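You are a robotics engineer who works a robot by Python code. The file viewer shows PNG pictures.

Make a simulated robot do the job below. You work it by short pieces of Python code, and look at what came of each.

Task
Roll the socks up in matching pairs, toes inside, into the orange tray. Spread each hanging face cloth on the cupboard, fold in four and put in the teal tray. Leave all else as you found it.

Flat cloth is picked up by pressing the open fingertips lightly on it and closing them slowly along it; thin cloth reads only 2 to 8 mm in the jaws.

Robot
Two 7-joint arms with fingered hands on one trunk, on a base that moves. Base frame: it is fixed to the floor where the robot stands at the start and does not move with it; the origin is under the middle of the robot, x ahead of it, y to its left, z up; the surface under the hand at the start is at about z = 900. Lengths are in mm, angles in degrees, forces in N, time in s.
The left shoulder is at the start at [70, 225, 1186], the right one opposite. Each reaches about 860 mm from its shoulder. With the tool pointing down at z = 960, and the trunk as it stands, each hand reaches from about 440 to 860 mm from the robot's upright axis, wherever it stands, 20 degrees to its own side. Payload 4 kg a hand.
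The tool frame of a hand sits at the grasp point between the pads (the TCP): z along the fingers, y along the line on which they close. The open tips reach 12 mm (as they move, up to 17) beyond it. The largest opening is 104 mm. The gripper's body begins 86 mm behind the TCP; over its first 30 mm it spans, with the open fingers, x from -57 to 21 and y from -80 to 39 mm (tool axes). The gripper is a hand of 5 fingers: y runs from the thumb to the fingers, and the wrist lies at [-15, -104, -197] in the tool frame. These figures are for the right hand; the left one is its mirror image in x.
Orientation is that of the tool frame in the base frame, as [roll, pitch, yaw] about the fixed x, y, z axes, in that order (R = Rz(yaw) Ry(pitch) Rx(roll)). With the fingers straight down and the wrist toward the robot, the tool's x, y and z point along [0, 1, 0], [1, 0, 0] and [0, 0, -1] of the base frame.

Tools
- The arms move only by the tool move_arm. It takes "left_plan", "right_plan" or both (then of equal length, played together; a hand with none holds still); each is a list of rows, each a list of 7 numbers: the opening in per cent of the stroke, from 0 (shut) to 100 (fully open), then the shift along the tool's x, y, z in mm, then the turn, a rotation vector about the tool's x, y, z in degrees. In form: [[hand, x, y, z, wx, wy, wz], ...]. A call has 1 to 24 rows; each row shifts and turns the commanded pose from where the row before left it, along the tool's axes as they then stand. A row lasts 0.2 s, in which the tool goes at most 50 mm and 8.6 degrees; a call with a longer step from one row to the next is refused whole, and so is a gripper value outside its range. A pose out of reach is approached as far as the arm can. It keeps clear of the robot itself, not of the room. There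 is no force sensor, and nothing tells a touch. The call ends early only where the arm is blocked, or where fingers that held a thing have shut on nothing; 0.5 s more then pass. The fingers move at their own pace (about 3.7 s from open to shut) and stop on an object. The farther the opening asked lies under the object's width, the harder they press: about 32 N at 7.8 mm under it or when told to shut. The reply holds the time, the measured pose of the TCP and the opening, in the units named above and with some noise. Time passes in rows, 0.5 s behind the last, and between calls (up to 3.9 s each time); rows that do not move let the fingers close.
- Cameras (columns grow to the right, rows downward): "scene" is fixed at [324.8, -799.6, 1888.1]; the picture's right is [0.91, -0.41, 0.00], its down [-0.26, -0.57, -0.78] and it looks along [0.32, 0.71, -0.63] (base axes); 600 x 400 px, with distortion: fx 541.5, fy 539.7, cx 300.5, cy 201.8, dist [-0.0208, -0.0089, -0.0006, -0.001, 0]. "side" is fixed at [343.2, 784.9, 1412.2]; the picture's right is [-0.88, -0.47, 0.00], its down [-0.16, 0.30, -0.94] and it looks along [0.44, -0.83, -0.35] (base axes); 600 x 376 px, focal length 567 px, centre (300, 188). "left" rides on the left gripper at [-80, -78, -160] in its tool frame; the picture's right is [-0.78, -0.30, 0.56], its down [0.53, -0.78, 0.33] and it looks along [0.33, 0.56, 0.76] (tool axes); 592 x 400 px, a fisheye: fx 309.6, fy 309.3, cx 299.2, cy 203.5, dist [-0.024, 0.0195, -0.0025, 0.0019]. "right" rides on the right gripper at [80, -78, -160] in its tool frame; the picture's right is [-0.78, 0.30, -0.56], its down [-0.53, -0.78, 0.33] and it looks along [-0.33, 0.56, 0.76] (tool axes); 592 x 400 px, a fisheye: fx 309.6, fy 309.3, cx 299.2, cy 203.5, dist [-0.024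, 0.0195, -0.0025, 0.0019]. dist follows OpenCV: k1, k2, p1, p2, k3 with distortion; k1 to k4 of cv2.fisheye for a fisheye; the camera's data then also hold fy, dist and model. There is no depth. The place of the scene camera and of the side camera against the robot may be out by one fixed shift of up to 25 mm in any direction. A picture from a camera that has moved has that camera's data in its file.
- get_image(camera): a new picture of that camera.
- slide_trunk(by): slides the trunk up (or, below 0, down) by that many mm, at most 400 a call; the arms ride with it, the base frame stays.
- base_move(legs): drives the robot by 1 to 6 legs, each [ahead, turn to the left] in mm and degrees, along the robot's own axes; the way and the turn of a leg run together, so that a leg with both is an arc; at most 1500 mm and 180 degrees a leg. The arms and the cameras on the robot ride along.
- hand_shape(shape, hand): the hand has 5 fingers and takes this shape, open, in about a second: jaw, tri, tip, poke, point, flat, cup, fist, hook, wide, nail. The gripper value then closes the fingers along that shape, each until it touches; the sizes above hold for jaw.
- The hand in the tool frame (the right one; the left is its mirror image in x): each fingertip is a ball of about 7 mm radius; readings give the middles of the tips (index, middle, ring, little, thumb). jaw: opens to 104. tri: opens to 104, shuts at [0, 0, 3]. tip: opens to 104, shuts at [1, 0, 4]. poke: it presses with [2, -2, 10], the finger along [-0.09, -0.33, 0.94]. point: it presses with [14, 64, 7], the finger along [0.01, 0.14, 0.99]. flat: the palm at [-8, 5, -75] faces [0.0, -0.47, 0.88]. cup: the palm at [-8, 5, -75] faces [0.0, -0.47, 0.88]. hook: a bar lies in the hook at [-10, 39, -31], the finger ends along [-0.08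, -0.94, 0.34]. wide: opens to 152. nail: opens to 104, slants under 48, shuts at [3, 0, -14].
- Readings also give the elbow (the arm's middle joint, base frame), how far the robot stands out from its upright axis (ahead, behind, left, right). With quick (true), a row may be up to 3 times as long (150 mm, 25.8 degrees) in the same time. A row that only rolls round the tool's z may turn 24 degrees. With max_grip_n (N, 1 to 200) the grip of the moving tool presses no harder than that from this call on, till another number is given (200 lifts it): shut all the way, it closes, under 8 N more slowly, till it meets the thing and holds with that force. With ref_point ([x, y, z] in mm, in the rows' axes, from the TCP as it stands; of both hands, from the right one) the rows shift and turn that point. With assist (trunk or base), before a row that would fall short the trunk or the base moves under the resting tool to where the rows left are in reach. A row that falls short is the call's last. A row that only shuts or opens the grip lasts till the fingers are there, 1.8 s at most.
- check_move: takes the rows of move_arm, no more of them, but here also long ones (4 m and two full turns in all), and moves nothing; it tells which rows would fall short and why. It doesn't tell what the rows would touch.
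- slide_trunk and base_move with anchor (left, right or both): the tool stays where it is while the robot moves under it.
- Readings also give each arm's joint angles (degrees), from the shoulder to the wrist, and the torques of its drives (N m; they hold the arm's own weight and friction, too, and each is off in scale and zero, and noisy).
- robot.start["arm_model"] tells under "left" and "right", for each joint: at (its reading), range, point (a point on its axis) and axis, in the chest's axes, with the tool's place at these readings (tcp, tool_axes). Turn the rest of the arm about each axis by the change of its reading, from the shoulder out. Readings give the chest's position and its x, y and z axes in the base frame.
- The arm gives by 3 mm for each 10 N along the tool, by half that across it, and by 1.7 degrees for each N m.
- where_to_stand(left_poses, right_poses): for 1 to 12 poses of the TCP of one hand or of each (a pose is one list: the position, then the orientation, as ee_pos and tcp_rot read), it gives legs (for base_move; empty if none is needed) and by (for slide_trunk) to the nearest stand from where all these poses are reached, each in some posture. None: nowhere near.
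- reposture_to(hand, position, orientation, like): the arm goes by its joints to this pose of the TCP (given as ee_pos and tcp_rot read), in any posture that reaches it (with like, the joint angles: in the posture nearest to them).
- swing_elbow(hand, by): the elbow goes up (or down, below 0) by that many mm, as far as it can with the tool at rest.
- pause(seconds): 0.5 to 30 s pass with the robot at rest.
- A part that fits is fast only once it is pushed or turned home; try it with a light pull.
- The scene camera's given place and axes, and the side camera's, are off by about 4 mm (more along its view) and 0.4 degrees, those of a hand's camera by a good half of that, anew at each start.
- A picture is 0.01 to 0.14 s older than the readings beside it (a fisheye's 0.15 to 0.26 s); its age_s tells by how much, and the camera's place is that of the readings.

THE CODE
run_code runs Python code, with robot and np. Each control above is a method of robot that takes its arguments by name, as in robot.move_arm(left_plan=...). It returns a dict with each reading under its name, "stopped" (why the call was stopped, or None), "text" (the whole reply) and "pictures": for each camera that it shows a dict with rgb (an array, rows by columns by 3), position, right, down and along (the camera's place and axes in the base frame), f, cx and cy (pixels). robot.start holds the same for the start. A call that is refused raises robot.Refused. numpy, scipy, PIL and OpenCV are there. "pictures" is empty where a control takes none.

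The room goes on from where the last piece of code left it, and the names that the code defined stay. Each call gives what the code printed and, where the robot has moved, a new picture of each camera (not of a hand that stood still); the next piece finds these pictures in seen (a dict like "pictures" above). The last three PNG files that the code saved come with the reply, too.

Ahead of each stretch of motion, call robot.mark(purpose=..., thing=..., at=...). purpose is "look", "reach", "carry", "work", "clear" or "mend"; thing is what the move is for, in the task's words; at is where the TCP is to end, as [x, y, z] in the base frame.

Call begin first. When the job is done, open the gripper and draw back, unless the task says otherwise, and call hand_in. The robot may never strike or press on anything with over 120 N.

Request:
begin()

```text
The code runs in /workdir/runs/start0.
clock: 0.0
left_ee_pos: [529.3, 287.7, 1267.6]
left_tcp_rot: [-180.0, 0.0, 90.0]
left_grip_width: 103.6
left_shape: jaw
left_fingertips: [[-6.2, 57.3, 3.3], [11.0, 58.8, 3.8], [27.8, 59.5, -0.4], [43.0, 57.1, -18.9], [-0.4, -58.3, 1.2]]
left_joint angles: [115.9, 54.9, -73.1, 96.1, 84.5, -98.4, 39.9]
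left_joint torques: [12.12, -4.59, 6.0, -2.97, -0.62, 0.44, -0.25]
left_elbow: [252.0, 484.0, 1281.0]
right_ee_pos: [576.7, -181.7, 1224.9]
right_tcp_rot: [-179.9, 0.0, 90.0]
right_grip_width: 103.6
right_shape: jaw
right_fingertips: [[5.8, 57.4, 2.8], [-11.4, 59.4, 4.5], [-28.5, 59.6, -0.2], [-43.6, 57.0, -19.7], [0.4, -58.7, 2.2]]
right_joint angles: [105.8, 39.5, -69.1, 93.7, -105.8, 97.8, -129.9]
right_joint torques: [15.47, -0.98, 5.96, -0.89, -0.65, -0.58, -0.06]
right_elbow: [324.0, -421.0, 1266.0]
trunk travel left (down, up): [-681.0, 259.0]
robot x, y, heading: [1.0, -3.9, -0.1]
stands out: [650.0, 270.0, 560.0, 500.0]
chest position: [0.2, 0.1, 1186.1]
chest axes: [[1.0, 0.0, -0.0002], [0.0, 1.0, 0.0], [0.0002, 0.0, 1.0]]
at 0 s; pictures: scene, right, left, side
```

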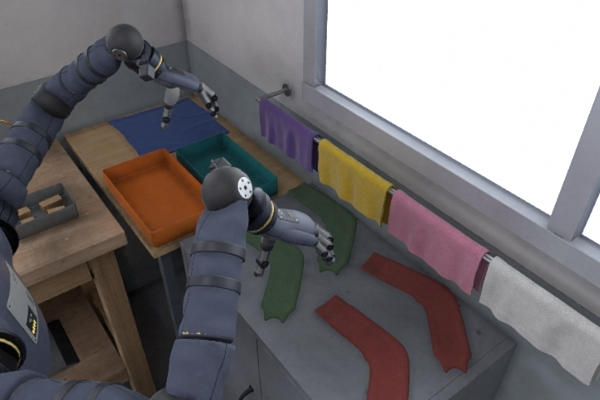

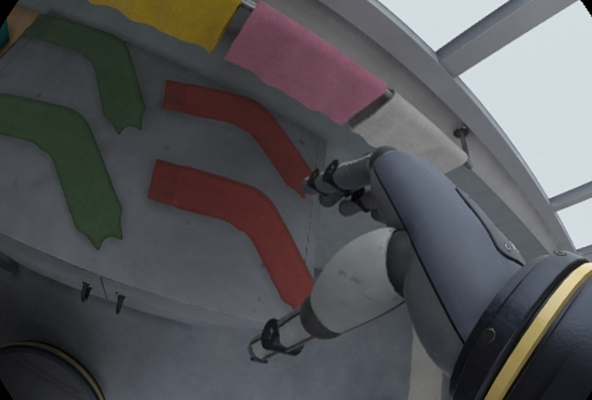

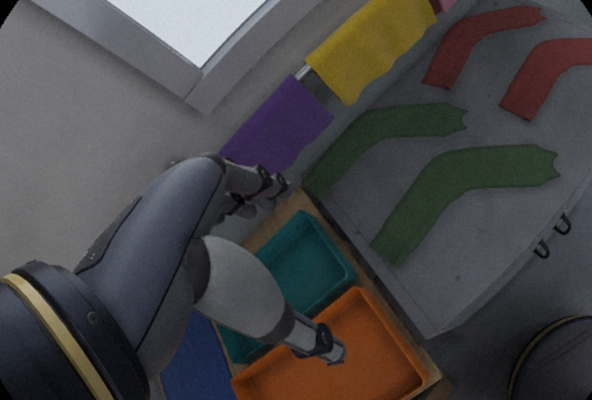

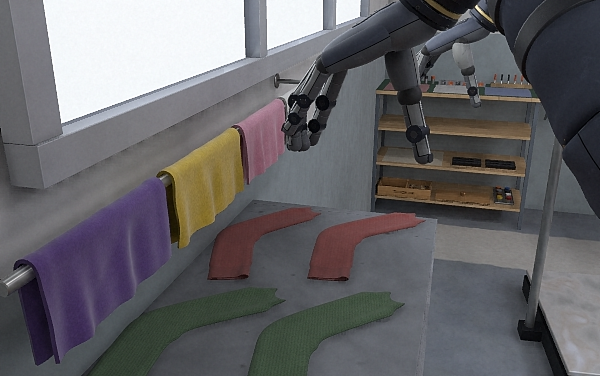

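```python
import numpy as np, cv2, json
from PIL import Image
S=robot.start
print(S.keys())
for k,v in S['pictures'].items():
    print(k,{a:(b if a!='rgb' else b.shape) for a,b in v.items()})
print(json.dumps(S['arm_model'],default=str)[:4000])
def big(p,name,box=None,s=2):
    im=Image.fromarray(p['rgb'])
    if box: im=im.crop(box)
    im=im.resize((int(im.width*s),int(im.height*s)),Image.LANCZOS); im.save(name)
big(S['pictures']['scene'],'scene.png',s=2.5)
big(S['pictures']['side'],'side.png',s=2.5)
big(S['pictures']['right'],'right.png',s=2.5)
print([m for m in dir(robot) if not m.startswith('_')])
```

```text
dict_keys(['stopped', 'text', 'clock', 'left_ee_pos', 'left_tcp_rot', 'left_grip_width', 'left_shape', 'left_fingertips', 'left_joint angles', 'left_joint torques', 'left_elbow', 'right_ee_pos', 'right_tcp_rot', 'right_grip_width', 'right_shape', 'right_fingertips', 'right_joint angles', 'right_joint torques', 'right_elbow', 'trunk travel left (down, up)', 'robot x, y, heading', 'stands out', 'chest position', 'chest axes', 'pictures', 'arm_model'])
scene {'position': array([ 324.8, -799.6, 1888.1]), 'right': array([ 0.9128, -0.4084,  0.    ]), 'down': array([-0.2555, -0.571 , -0.7802]), 'along': array([ 0.3186,  0.7121, -0.6256]), 'f': 541.5, 'cx': 300.5, 'cy': 201.8, 'fy': 539.7, 'dist': array([-0.0208, -0.0089, -0.0006, -0.001 ,  0.    ]), 'model': 'radial', 'age_s': 0.084, 'rgb': (400, 600, 3)}
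right {'position': array([ 499.9, -102. , 1384.5]), 'right': array([ 0.2952, -0.7774,  0.5554]), 'down': array([-0.7772, -0.5335, -0.3336]), 'along': array([ 0.5557, -0.3331, -0.7617]), 'f': 309.6, 'cx': 299.2, 'cy': 203.5, 'fy': 309.3, 'dist': array([-0.024 ,  0.0195, -0.0025,  0.0019]), 'model': 'fisheye', 'age_s': 0.25, 'rgb': (400, 592, 3)}
left {'position': array([ 452. ,  206.5, 1427.2]), 'right': array([-0.2958, -0.7754, -0.558 ]), 'down': array([-0.7763,  0.5355, -0.3326]), 'along': array([ 0.5567,  0.3348, -0.7603]), 'f': 309.6, 'cx': 299.2, 'cy': 203.5, 'fy': 309.3, 'dist': array([-0.024 ,  0.0195, -0.0025,  0.0019]), 'model': 'fisheye', 'age_s': 0.221, 'rgb': (400, 592, 3)}
side {'position': array([ 343.2,  784.9, 1412.2]), 'right': array([-0.8815, -0.4721,  0.    ]), 'down': array([-0.1631,  0.3046, -0.9384]), 'along': array([ 0.443 , -0.8272, -0.3456]), 'f': 567.2, 'cx': 300.0, 'cy': 188.0, 'age_s': 0.096, 'rgb': (376, 600, 3)}
{"left": {"at": [115.9, 54.92, -73.11, 96.12, 84.45, -98.35, 39.87], "range": [[-66.0, 170.0], [-23.0, 147.0], [-147.0, 147.0], [2.0, 144.0], [-164.0, 164.0], [-115.0, 115.0], [-172.0, 172.0]], "point": [[69.8, 154.9, 0.1], [69.8, 224.9, 0.1], [121.0, 306.0, 25.0], [251.9, 484.0, 95.1], [314.9, 436.2, 158.2], [424.3, 302.5, 279.1], [457.4, 302.5, 235.1]], "axis": [[0.0, -1.0, 0.0], [-0.437, 0.0, 0.8995], [-0.517, -0.8183, -0.2512], [0.632, -0.167, -0.7568], [-0.5189, 0.6341, -0.5733], [-0.5117, -0.7677, -0.3858], [-0.602, 0.0001, 0.7985]], "slides": [false, false, false, false, false, false, false], "tcp": [528.8, 287.5, 81.9], "tool_axes": [[-0.0002, 1.0, -0.0002], [1.0, 0.0002, 0.0003], [0.0003, -0.0002, -1.0]]}, "right": {"at": [105.81, 39.53, -69.13, 93.67, -105.82, 97.76, -129.9], "range": [[-66.0, 170.0], [-23.0, 147.0], [-147.0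, 147.0], [2.0, 144.0], [-164.0, 164.0], [-115.0, 115.0], [-172.0, 172.0]], "point": [[69.8, -155.1, 0.1], [69.8, -225.1, 0.1], [143.2, -288.1, 20.9], [324.2, -420.7, 79.5], [381.9, -357.1, 133.0], [471.9, -196.9, 236.4], [504.9, -196.9, 192.5]], "axis": [[0.0, -1.0, 0.0], [0.2726, 0.0, -0.9621], [0.7421, -0.6365, 0.2102], [-0.4729, -0.2748, 0.8372], [0.4267, 0.7599, 0.4904], [-0.6128, 0.6417, -0.4612], [0.6014, 0.0001, -0.799]], "slides": [false, false, false, false, false, false, false], "tcp": [576.2, -181.9, 39.1], "tool_axes": [[0.0002, 1.0, 0.0003], [1.0, -0.0002, -0.0005], [-0.0005, 0.0003, -1.0]]}}
['Refused', 'start']
at 0 s; pictures: scene.png, side.png, right.png
```

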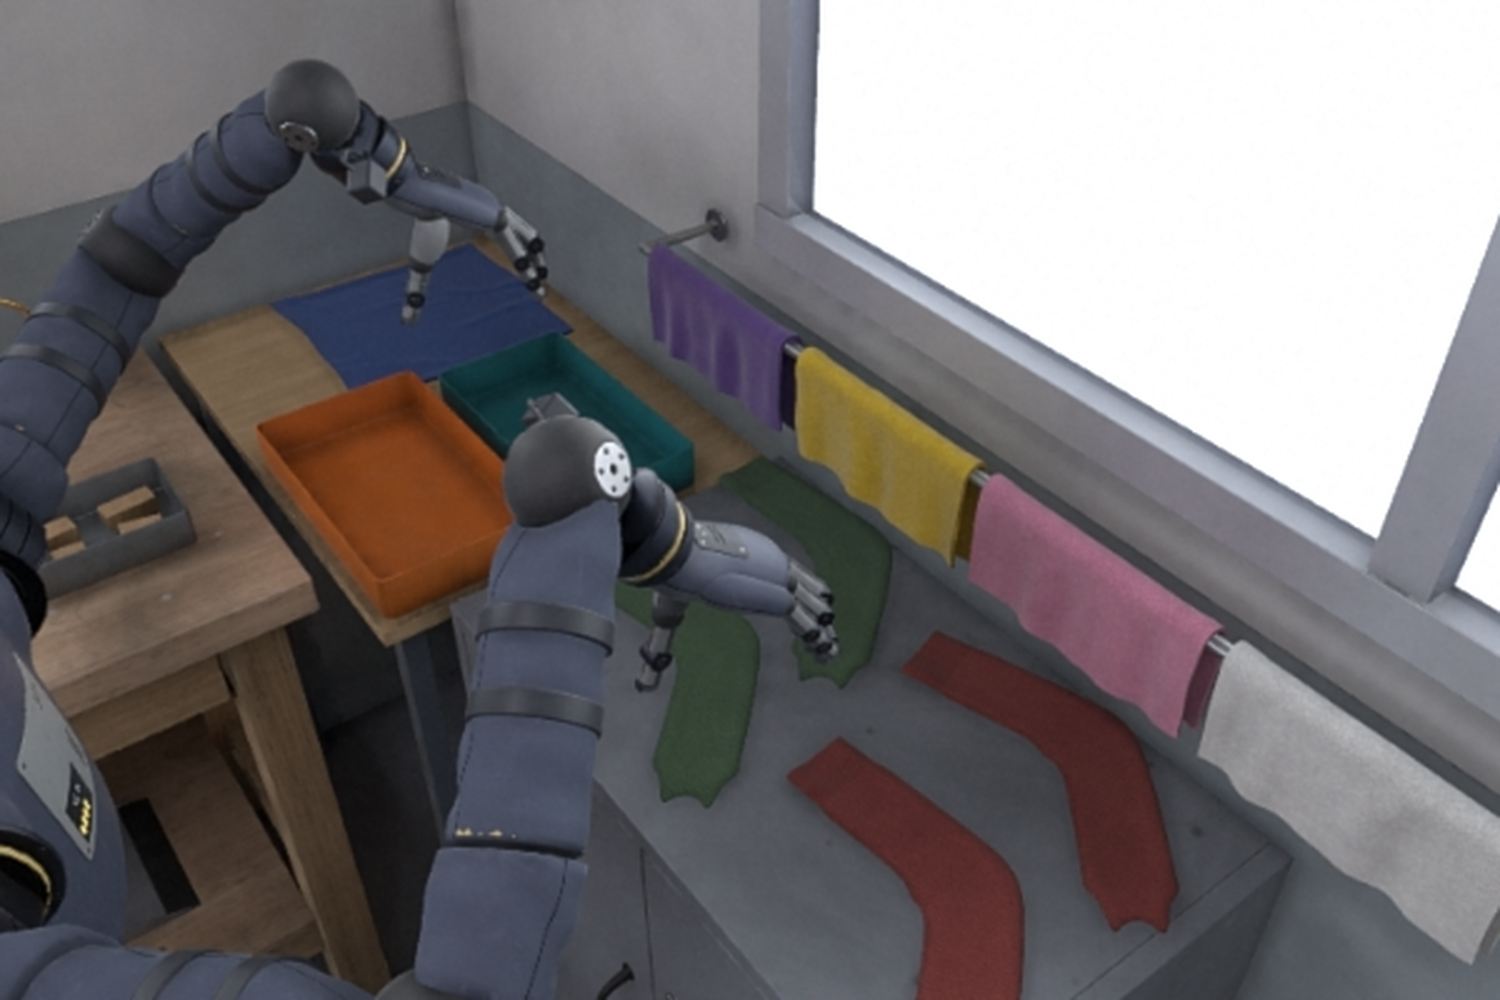

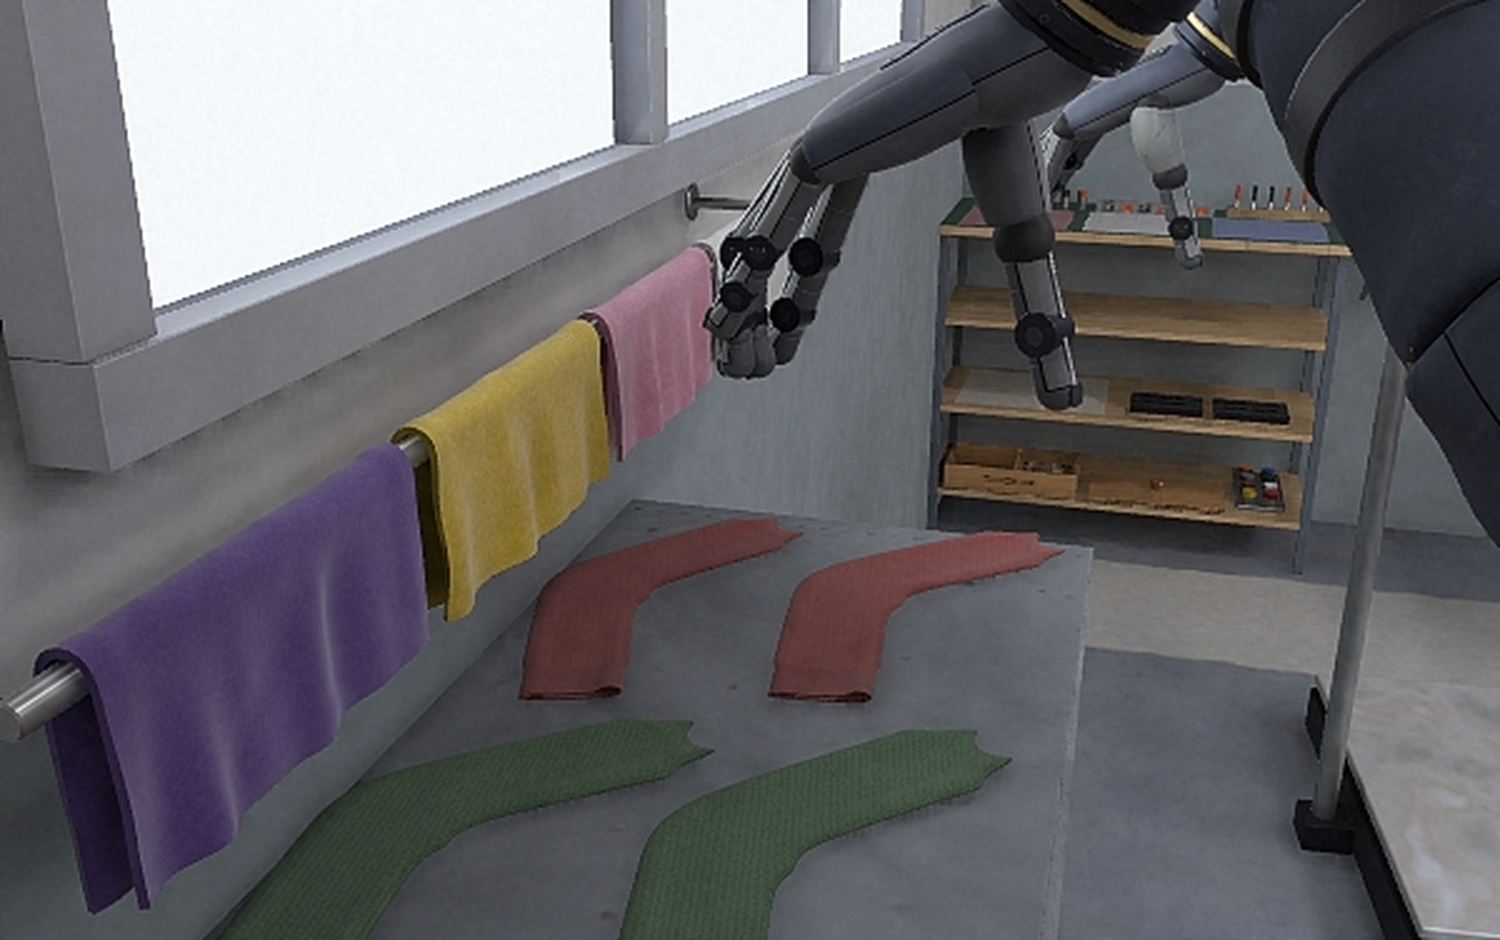

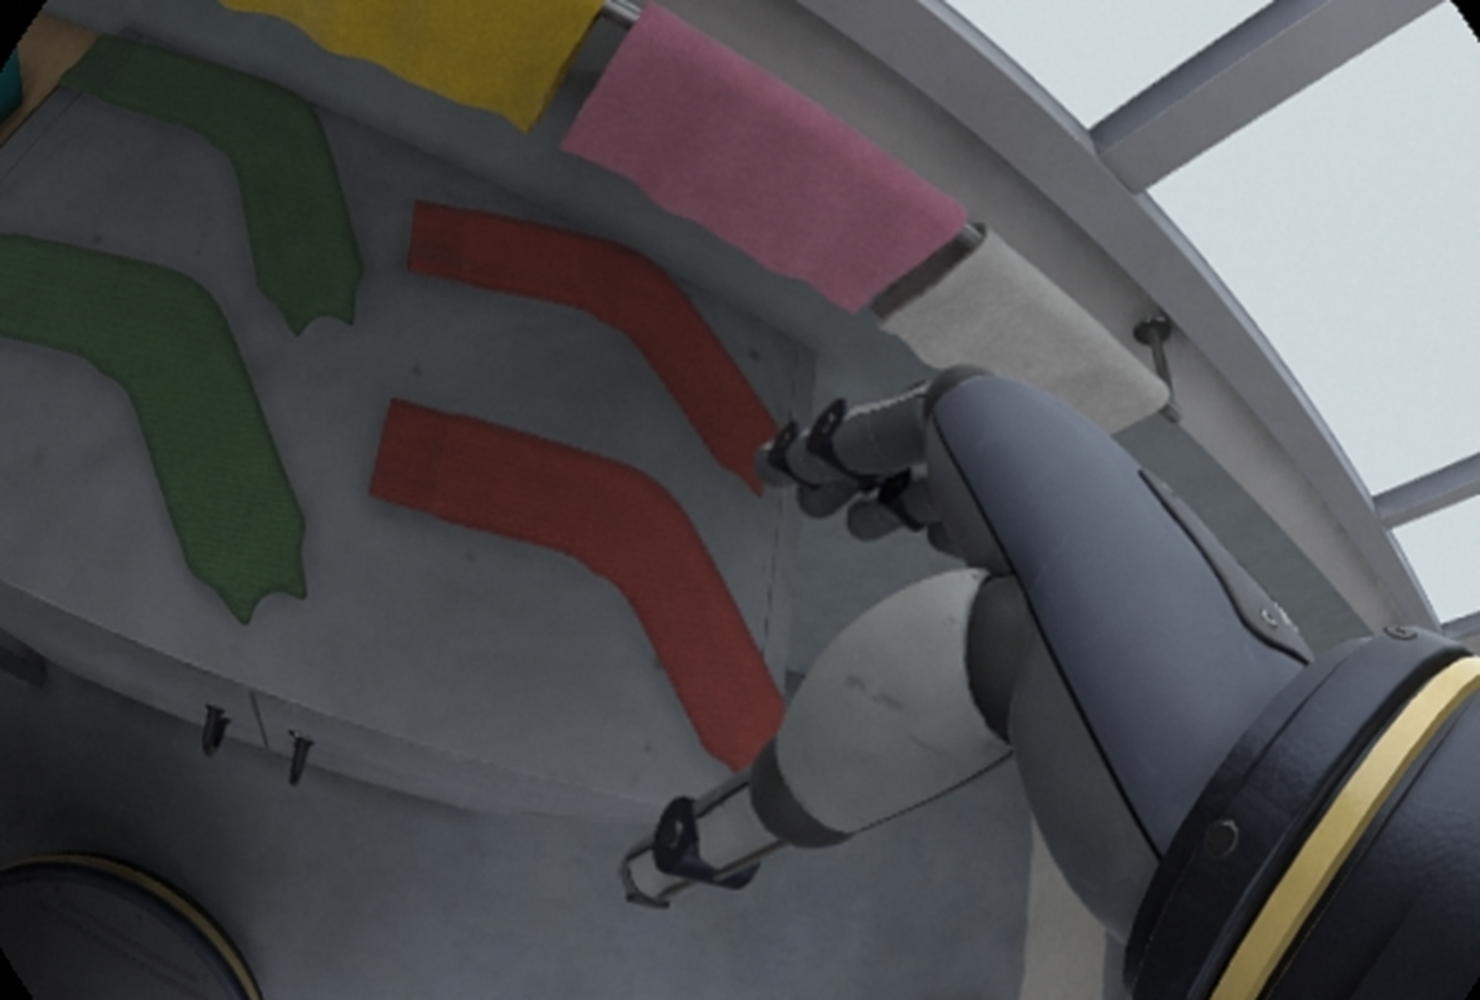

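```python
from scipy.spatial.transform import Rotation as Rot
from PIL import ImageDraw
def proj(c,P):
    P=np.atleast_2d(np.array(P,float))-c['position']
    x=P@c['right'];y=P@c['down'];z=P@c['along']
    fy=c.get('fy',c['f']); m=c.get('model')
    if m=='fisheye':
        r=np.hypot(x,y)+1e-9; th=np.arctan2(r,z); k=c['dist']
        td=th*(1+k[0]*th**2+k[1]*th**4+k[2]*th**6+k[3]*th**8)
        u=x/r*td;v=y/r*td
        bad=th>1.45
    else:
        bad=z<=1
        z=np.where(bad,1,z)
        u=x/z;v=y/z
        if m=='radial':
            k1,k2,p1,p2,k3=c['dist'];r2=u*u+v*v
            bad=bad|(r2>2)
            f=1+k1*r2+k2*r2**2+k3*r2**3
            u,v=u*f+2*p1*u*v+p2*(r2+2*u*u),v*f+p1*(r2+2*v*v)+2*p2*u*v
    o=np.stack([c['f']*u+c['cx'],fy*v+c['cy']],1)
    o[bad]=-1000
    return o
def ray(c,px):
    fy=c.get('fy',c['f']); m=c.get('model')
    K=np.array([[c['f'],0,c['cx']],[0,fy,c['cy']],[0,0,1.]])
    p=np.array(px,float).reshape(1,1,2)
    if m=='fisheye':
        u=(px[0]-c['cx'])/c['f'];v=(px[1]-c['cy'])/fy;td=np.hypot(u,v)+1e-12;k=c['dist'];th=td
        for _ in range(20): th=td/(1+k[0]*th**2+k[1]*th**4+k[2]*th**6+k[3]*th**8)
        d=np.array([u/td*np.sin(th),v/td*np.sin(th),np.cos(th)])
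    elif m=='radial':
        q=cv2.undistortPoints(p,K,np.array(c['dist'],float))[0,0]; d=np.array([q[0],q[1],1])
    else: d=np.array([(px[0]-c['cx'])/c['f'],(px[1]-c['cy'])/fy,1])
    d=d[0]*c['right']+d[1]*c['down']+d[2]*c['along']
    return np.array(c['position'],float),d/np.linalg.norm(d)
def onz(c,px,z):
    o,d=ray(c,px); return o+d*(z-o[2])/d[2]
def onx(c,px,x):
    o,d=ray(c,px); return o+d*(x-o[0])/d[0]
def tri(*obs):
    A=np.zeros((3,3));b=np.zeros(3);R=[]
    for c,px in obs:
        o,d=ray(c,px);M=np.eye(3)-np.outer(d,d);A+=M;b+=M@o;R.append((o,M))
    p=np.linalg.solve(A,b)
    return p.round(1),[round(float(np.linalg.norm(M@(p-o))),1) for o,M in R]
def ortho(c,z,xr=(350,950),yr=(-550,450),s=1.5,grid=50,name=None,gain=1.0,pts=None):
    # picture up = +x, picture left = +y
    W=int((yr[1]-yr[0])*s);H=int((xr[1]-xr[0])*s)
    Y,X=np.meshgrid(yr[1]-(np.arange(W)+.5)/s,xr[1]-(np.arange(H)+.5)/s)
    uv=proj(c,np.stack([X.ravel(),Y.ravel(),np.full(X.size,z)],1)).astype(np.float32)
    im=cv2.remap(c['rgb'],uv[:,0].reshape(H,W),uv[:,1].reshape(H,W),cv2.INTER_CUBIC)
    im=np.clip(im.astype(float)*gain,0,255).astype(np.uint8)
    raw=im.copy()
    if grid:
        ov=im.copy()
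        for x in range(int(np.ceil(xr[0]/grid)*grid),int(xr[1])+1,grid):
            v=int((xr[1]-x)*s);cv2.line(ov,(0,v),(W,v),(255,255,255),1)
        for y in range(int(np.ceil(yr[0]/grid)*grid),int(yr[1])+1,grid):
            u=int((yr[1]-y)*s);cv2.line(ov,(u,0),(u,H),(255,255,255),1)
        im=cv2.addWeighted(ov,.25,im,.75,0)
        for x in range(int(np.ceil(xr[0]/grid)*grid),int(xr[1])+1,grid):
            v=int((xr[1]-x)*s);cv2.putText(im,str(x),(2,v-2),0,.45,(255,255,0),1)
        for y in range(int(np.ceil(yr[0]/grid)*grid),int(yr[1])+1,grid):
            u=int((yr[1]-y)*s);cv2.putText(im,str(y),(u+2,12),0,.45,(255,255,0),1)
    if pts is not None:
        for p in pts: cv2.circle(im,(int((yr[1]-p[1])*s),int((xr[1]-p[0])*s)),4,(0,255,255),1)
    if name: Image.fromarray(im).save(name)
    return im
P0=S['pictures']
sc,sd,rc,lc=P0['scene'],P0['side'],P0['right'],P0['left']
d=2.5
def q(u,v): return ((u+.5)/d-.5,(v+.5)/d-.5)
print('red near cuff a',tri((sc,q(787,776)),(sd,q(870,700)),(rc,q(370,493))))
print('red near cuff b',tri((sc,q(839,737)),(sd,q(768,696)),(rc,q(393,399))))
print('red far cuff a',tri((sc,q(903,669)),(sd,q(621,694)),(rc,q(408,271))))
print('red far cuff b',tri((sc,q(936,632)),(sd,q(519,697)),(rc,q(416,201))))
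print('green near toe a',tri((sc,q(663,801)),(sd,q(1012,760)),(rc,q(246,624))))
print('green near toe b',tri((sc,q(709,808)),(sd,q(976,731)),(rc,q(306,597))))
print('green far toe a',tri((sc,q(802,680)),(sd,q(714,751)),(rc,q(298,335))))
print('green far toe b',tri((sc,q(841,688)),(sd,q(692,721)),(rc,q(353,324))))
print('cup corner',tri((sc,q(1292,858)),(sd,q(634,500)),(rc,q(817,350))))
print('yellow bottom r',tri((sc,q(953,567)),(sd,q(609,474)),(rc,q(527,131))))
print('pink bottom l',tri((sc,q(970,581)),(sd,q(622,459)),(rc,q(563,149))))
print('pink bottom r',tri((sc,q(1177,737)),(rc,q(855,313))))
print('purple bottom l',tri((sc,q(653,338)),(sd,q(147,908))))
print('purple bottom r',tri((sc,q(780,430)),(sd,q(428,640))))
print('yellow bottom l',tri((sc,q(800,460)),(sd,q(447,620))))
print('rail end',tri((sc,q(643,248)),(sd,q(5,722))))
print('rail p-y',tri((sc,q(793,350)),(sd,q(412,450))))
print('rail y-p',tri((sc,q(980,479)),(rc,q(622,12))))
print('rail p-w',tri((sc,q(1220,646)),(rc,q(972,236))))
print('bracket r',tri((sd,q(692,202)),(rc,q(1152,329))))
big(lc,'left.png',s=2.5)
```

```text
red near cuff a (array([693.6, -57.5, 899.1]), [0.9, 2.6, 1.6])
red near cuff b (array([762.7, -31.9, 896.1]), [2.3, 3.6, 1.5])
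red far cuff a (array([859.4,  20.6, 899.1]), [0.4, 1.2, 1.3])
red far cuff b (array([922.1,  58.1, 897.2]), [3.4, 3.0, 0.9])
green near toe a (array([577.5, -34. , 895.3]), [0.9, 3.5, 3.1])
green near toe b (array([612.8, -58.5, 895.1]), [1.0, 2.7, 2.6])
green far toe a (array([761.8,  52.8, 895.7]), [1.5, 2.4, 1.5])
green far toe b (array([793.9,  26.3, 896.3]), [2.4, 3.1, 0.8])
cup corner (array([1067. , -323.1,  894.7]), [2.8, 1.8, 1.3])
yellow bottom r (array([ 884. ,  -10.4, 1056.4]), [2.6, 1.2, 1.5])
pink bottom l (array([ 887.9,  -35.8, 1058.4]), [3.2, 2.5, 0.6])
pink bottom r (array([ 940.2, -269. , 1056.6]), [0.4, 0.4])
purple bottom l (array([ 774.1,  485. , 1053.6]), [1.8, 1.8])
purple bottom r (array([ 828.5,  252.9, 1055.6]), [0.6, 0.6])
yellow bottom l (array([ 839.4,  216.9, 1044.4]), [7.7, 7.7])
rail end (array([ 780.9,  521.3, 1153.4]), [3.1, 3.1])
rail p-y (array([ 837. ,  242.1, 1160.5]), [1.8, 1.8])
rail y-p (array([ 893.1,  -20.8, 1162.6]), [0.8, 0.8])
rail p-w (array([ 946.7, -278. , 1166. ]), [0.5, 0.5])
bracket r (array([1120.7, -533.8, 1156. ]), [0.7, 0.7])
at 0 s; pictures: left.png
```

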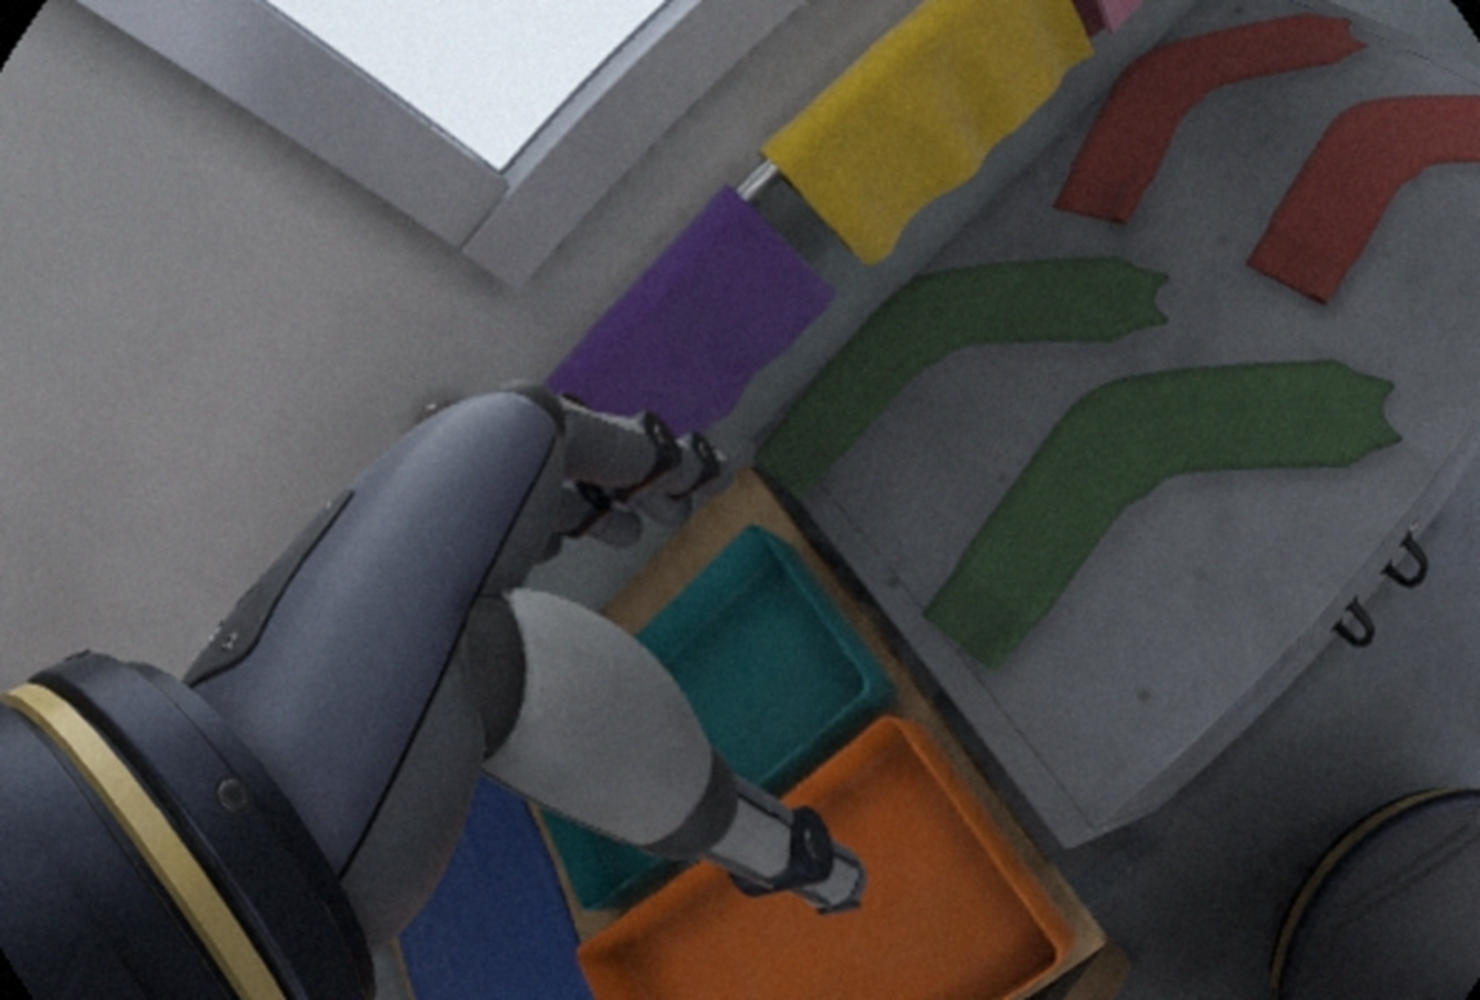

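```python
print('orange a',tri((sc,q(410,371)),(lc,q(579,952))))
print('orange b',tri((sc,q(380,580)),(lc,q(1070,945))))
print('teal',tri((sc,q(692,447)),(lc,q(750,526))))
print('teal',tri((sc,q(440,375)),(lc,q(585,908))))
print('table corner',tri((sc,q(385,640)),(lc,q(1105,942))))
print('cup corner',tri((sc,q(452,603)),(lc,q(1060,848))))
print('green far cuff',tri((sc,q(720,483)),(lc,q(797,498)),(rc,q(60,82))))
print('green far cuff',tri((sc,q(761,457)),(lc,q(753,456)),(rc,q(103,36))))
print('purple b r',tri((sc,q(780,430)),(sd,q(428,640)),(lc,q(836,294))))
print('yellow b l',tri((sd,q(447,620)),(lc,q(872,265))))
print('yellow b r',tri((sc,q(953,567)),(sd,q(609,474)),(rc,q(527,131)),(lc,q(1092,55))))
print('red near cuff a',tri((lc,q(1326,303)),(rc,q(370,493))))
print('red near cuff b',tri((lc,q(1248,263)),(rc,q(393,399))))
print('red far cuff b',tri((lc,q(1056,207)),(rc,q(416,201))))
print('green toe',tri((lc,q(1403,438)),(rc,q(246,624))))
ortho(sc,896,xr=(350,1150),yr=(-600,500),s=1.3,name='a.png',gain=1.5)
ortho(rc,896,xr=(350,1150),yr=(-600,500),s=1.3,name='b.png',gain=1.5)
ortho(lc,896,xr=(350,1150),yr=(-600,500),s=1.3,name='c.png',gain=1.5)
```

```text
orange a (array([524.3, 743.4, 918.8]), [0.9, 0.9])
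orange b (array([402.4, 326.6, 937.3]), [1.8, 1.8])
teal (array([798.1, 428.9, 927.8]), [3.9, 3.9])
teal (array([561.3, 726. , 913.7]), [1.3, 1.3])
table corner (array([389.5, 320.8, 859.1]), [1.7, 1.7])
cup corner (array([467.2, 318.8, 885.9]), [1.1, 1.1])
green far cuff (array([817.1, 392.9, 896.4]), [6.3, 3.5, 4.5])
green far cuff (array([881.4, 414.4, 898.9]), [4.5, 3.9, 1.8])
purple b r (array([ 829.1,  252.5, 1056.2]), [1.4, 0.4, 1.5])
yellow b l (array([ 841.5,  221. , 1050.3]), [1.3, 1.3])
yellow b r (array([ 883.8,  -10.7, 1056.6]), [2.5, 1.3, 1.7, 0.6])
red near cuff a (array([690. , -58.2, 904.2]), [0.2, 0.2])
red near cuff b (array([758.2, -33.7, 902.3]), [0.2, 0.2])
red far cuff b (array([915.8,  56.5, 904.7]), [0.1, 0.1])
green toe (array([573.7, -34.5, 900.8]), [0.2, 0.2])
at 0 s; pictures: a.png, b.png, c.png
```

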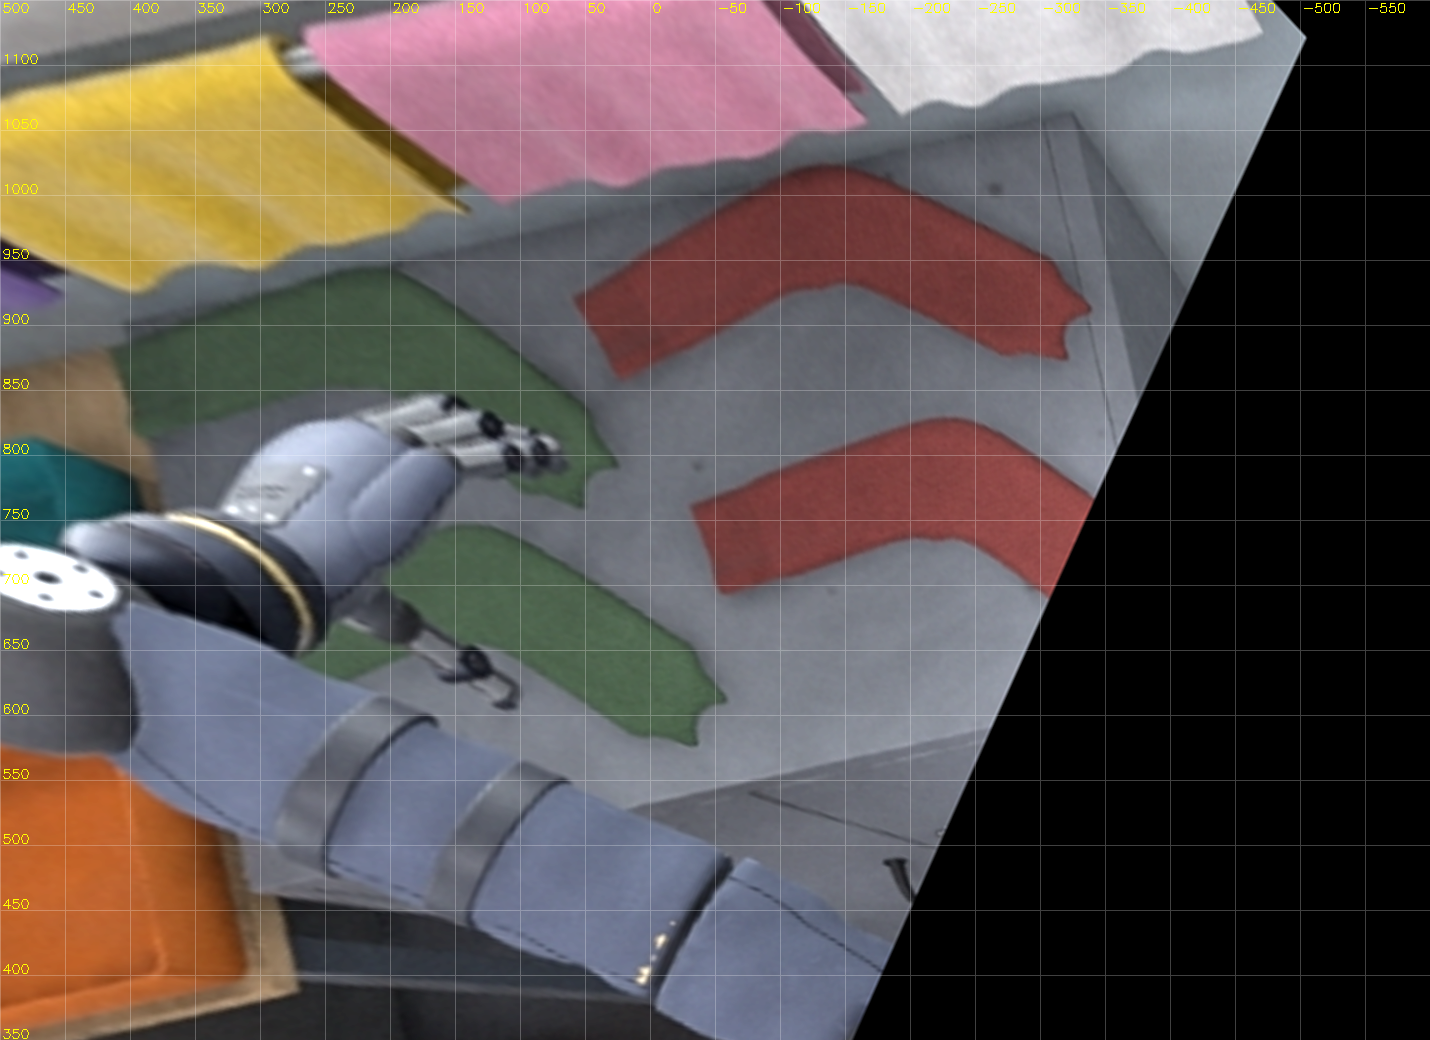

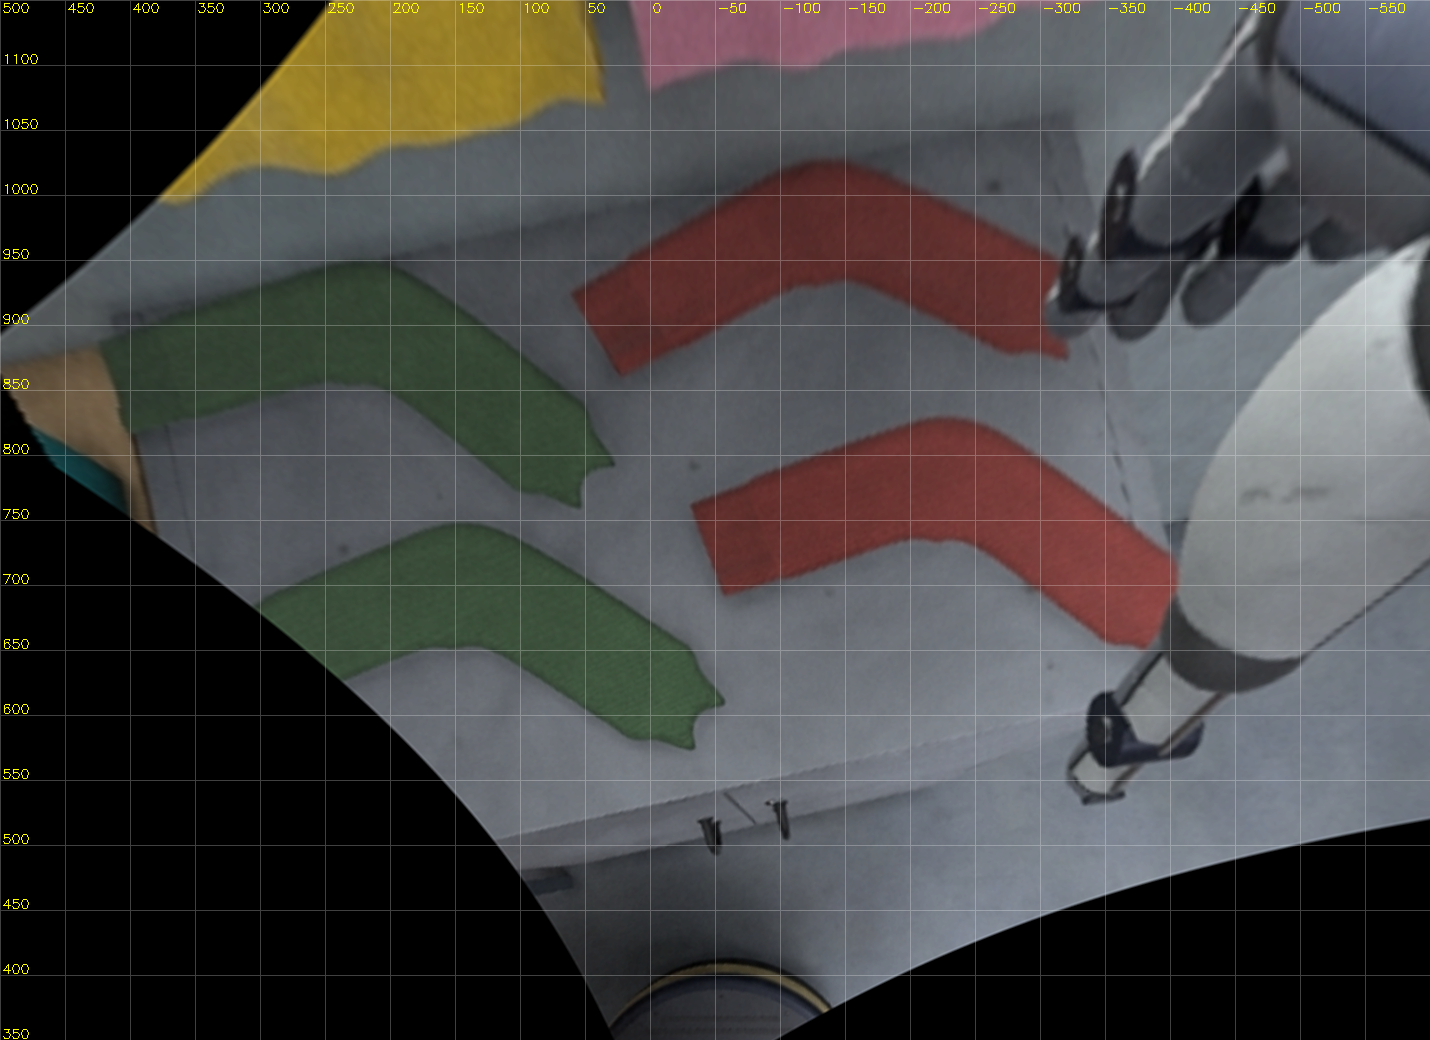

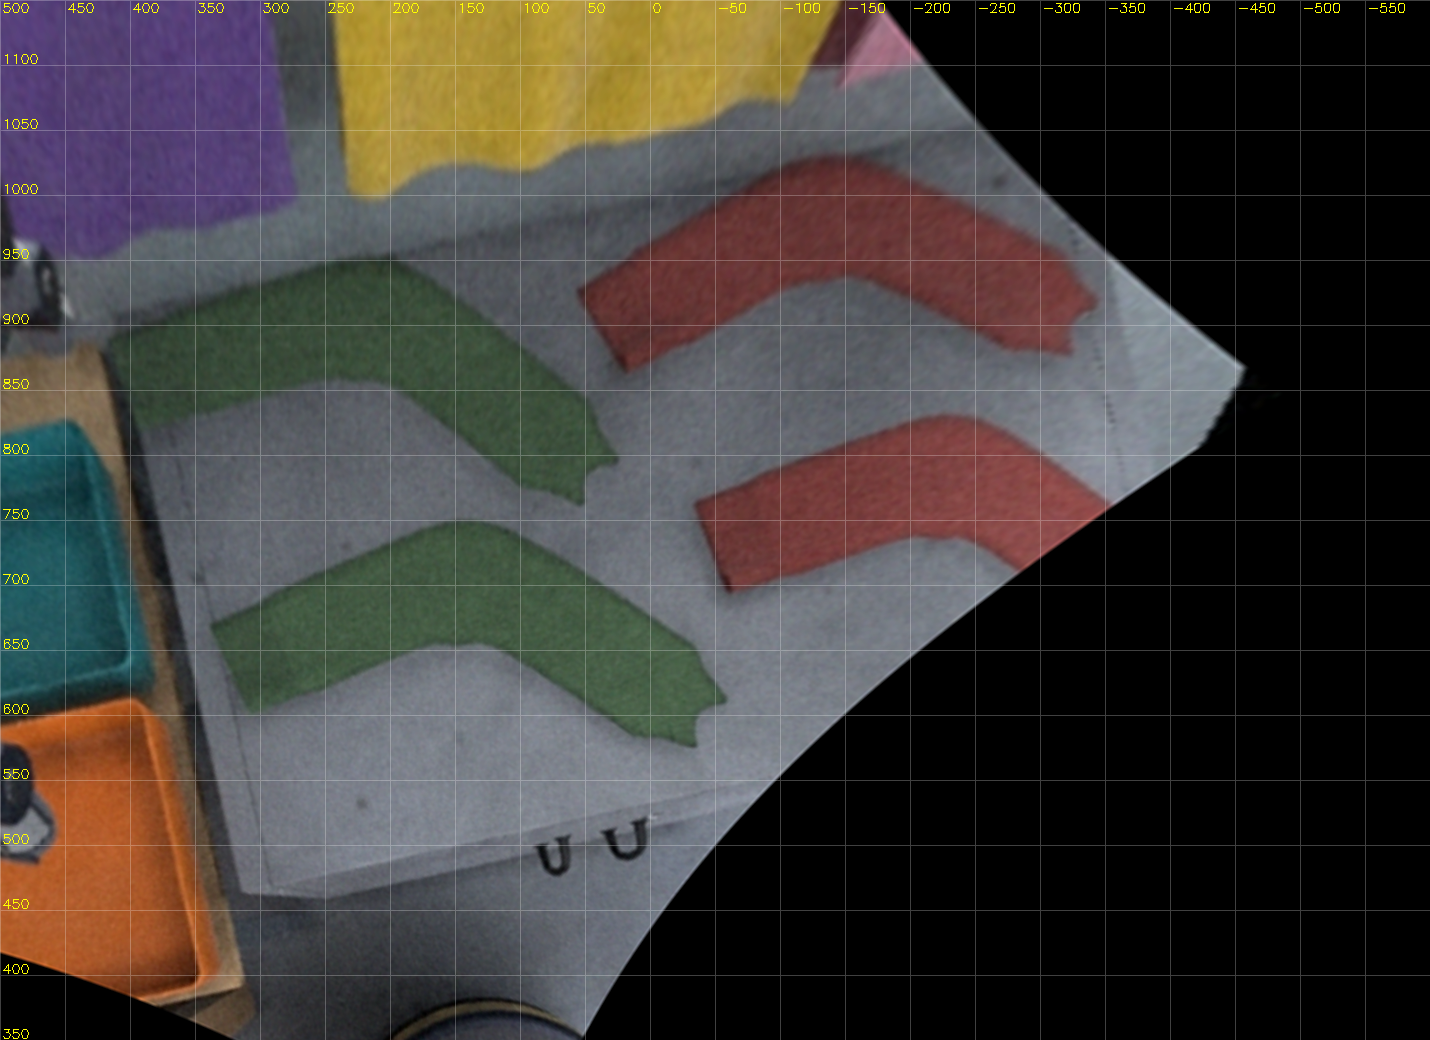

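```python
A=np.radians(12.0)
RC=Rot.from_euler('z',A).as_matrix()   # cupboard frame -> base
def toC(p): return RC.T@np.array(p,float)
def toB(p): return RC@np.array(p,float)
def camC(c):
    c=dict(c)
    for k in ('position','right','down','along'): c[k]=RC.T@np.array(c[k],float)
    return c
sc,sd,rc,lc=[camC(P0[k]) for k in ('scene','side','right','left')]
print('sill low',tri((sc,q(757,250)),(sd,q(107,470)),(lc,q(515,287))))
print('sill top',tri((sc,q(757,203)),(sd,q(93,363)),(lc,q(463,247))))
print('bracket',tri((sd,q(692,202)),(rc,q(1152,329))))
for n,o in dict(railend=((sc,q(643,248)),(sd,q(5,722))),py=((sc,q(793,350)),(sd,q(412,450)),(lc,q(757,182))),yp=((sc,q(980,479)),(rc,q(622,12))),pw=((sc,q(1220,646)),(rc,q(972,236)))).items(): print(n,tri(*o))
for z in (860,900,940): print('bench corner',z,onz(sc,q(312,580),z).round(),onz(sc,q(25,703),z).round(),onz(sc,q(143,350),z).round())
for z in (925,):
  print('orange',[onz(sc,q(*p),z).round() for p in [(258,428),(410,371),(380,580)]],[onz(lc,q(*p),z).round() for p in [(579,952),(893,717),(1070,945)]])
  print('teal',[onz(sc,q(*p),z).round() for p in [(440,375),(556,334),(692,447)]],[onz(lc,q(*p),z).round() for p in [(750,526),(893,692),(585,908)]])
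print('purple back',onx(sd,q(93,912),882),onx(sd,q(147,908),858))
print('white',tri((sc,q(1200,752)),(rc,q(880,328))),onx(sc,q(1470,962),860),onx(rc,q(1168,392),866),onx(sc,q(1238,643),866))
ortho(lc,901,xr=(400,1000),yr=(-600,400),s=1.4,name='a.png',gain=1.6)
ortho(sd,901,xr=(400,1000),yr=(-600,400),s=1.4,name='b.png',gain=1.5)
ortho(sc,925,xr=(200,1000),yr=(100,900),s=1.2,name='c.png',gain=1.3)
```

```text
sill low (array([ 934. ,  212.2, 1195.6]), [8.1, 1.1, 7.0])
sill top (array([ 933. ,  211.2, 1246.3]), [3.3, 1.0, 4.0])
bracket (array([ 985.3, -755.1, 1156. ]), [0.7, 0.7])
railend (array([ 872.2,  347.5, 1153.4]), [3.1, 3.1])
py (array([ 869.7,   62.6, 1161.6]), [3.0, 0.7, 2.5])
yp (array([ 869.2, -206. , 1162.6]), [0.8, 0.8])
pw (array([ 868.3, -468.8, 1166. ]), [0.5, 0.5])
bench corner 860 [422. 371. 860.] [108. 363. 860.] [415. 983. 860.]
bench corner 900 [412. 323. 900.] [110. 316. 900.] [405. 912. 900.]
bench corner 940 [401. 276. 940.] [111. 269. 940.] [395. 840. 940.]
orange [array([459., 601., 925.]), array([665., 608., 925.]), array([464., 251., 925.])] [array([664., 612., 925.]), array([666., 248., 925.]), array([463., 238., 925.])]
teal [array([692., 577., 925.]), array([864., 577., 925.]), array([867., 254., 925.])] [array([877., 255., 925.]), array([681., 237., 925.]), array([697., 583., 925.])]
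purple back [ 882.          317.872275   1051.31871332] [ 858.          315.00700388 1056.23999717]
white (array([ 863.1, -481.6, 1058.9]), [0.5, 0.5]) [ 860.         -719.66675662 1063.37376831] [ 866.         -704.466843   1177.37260203] [ 866.         -482.97539636 1181.12747608]
at 0 s; pictures: a.png, b.png, c.png
```

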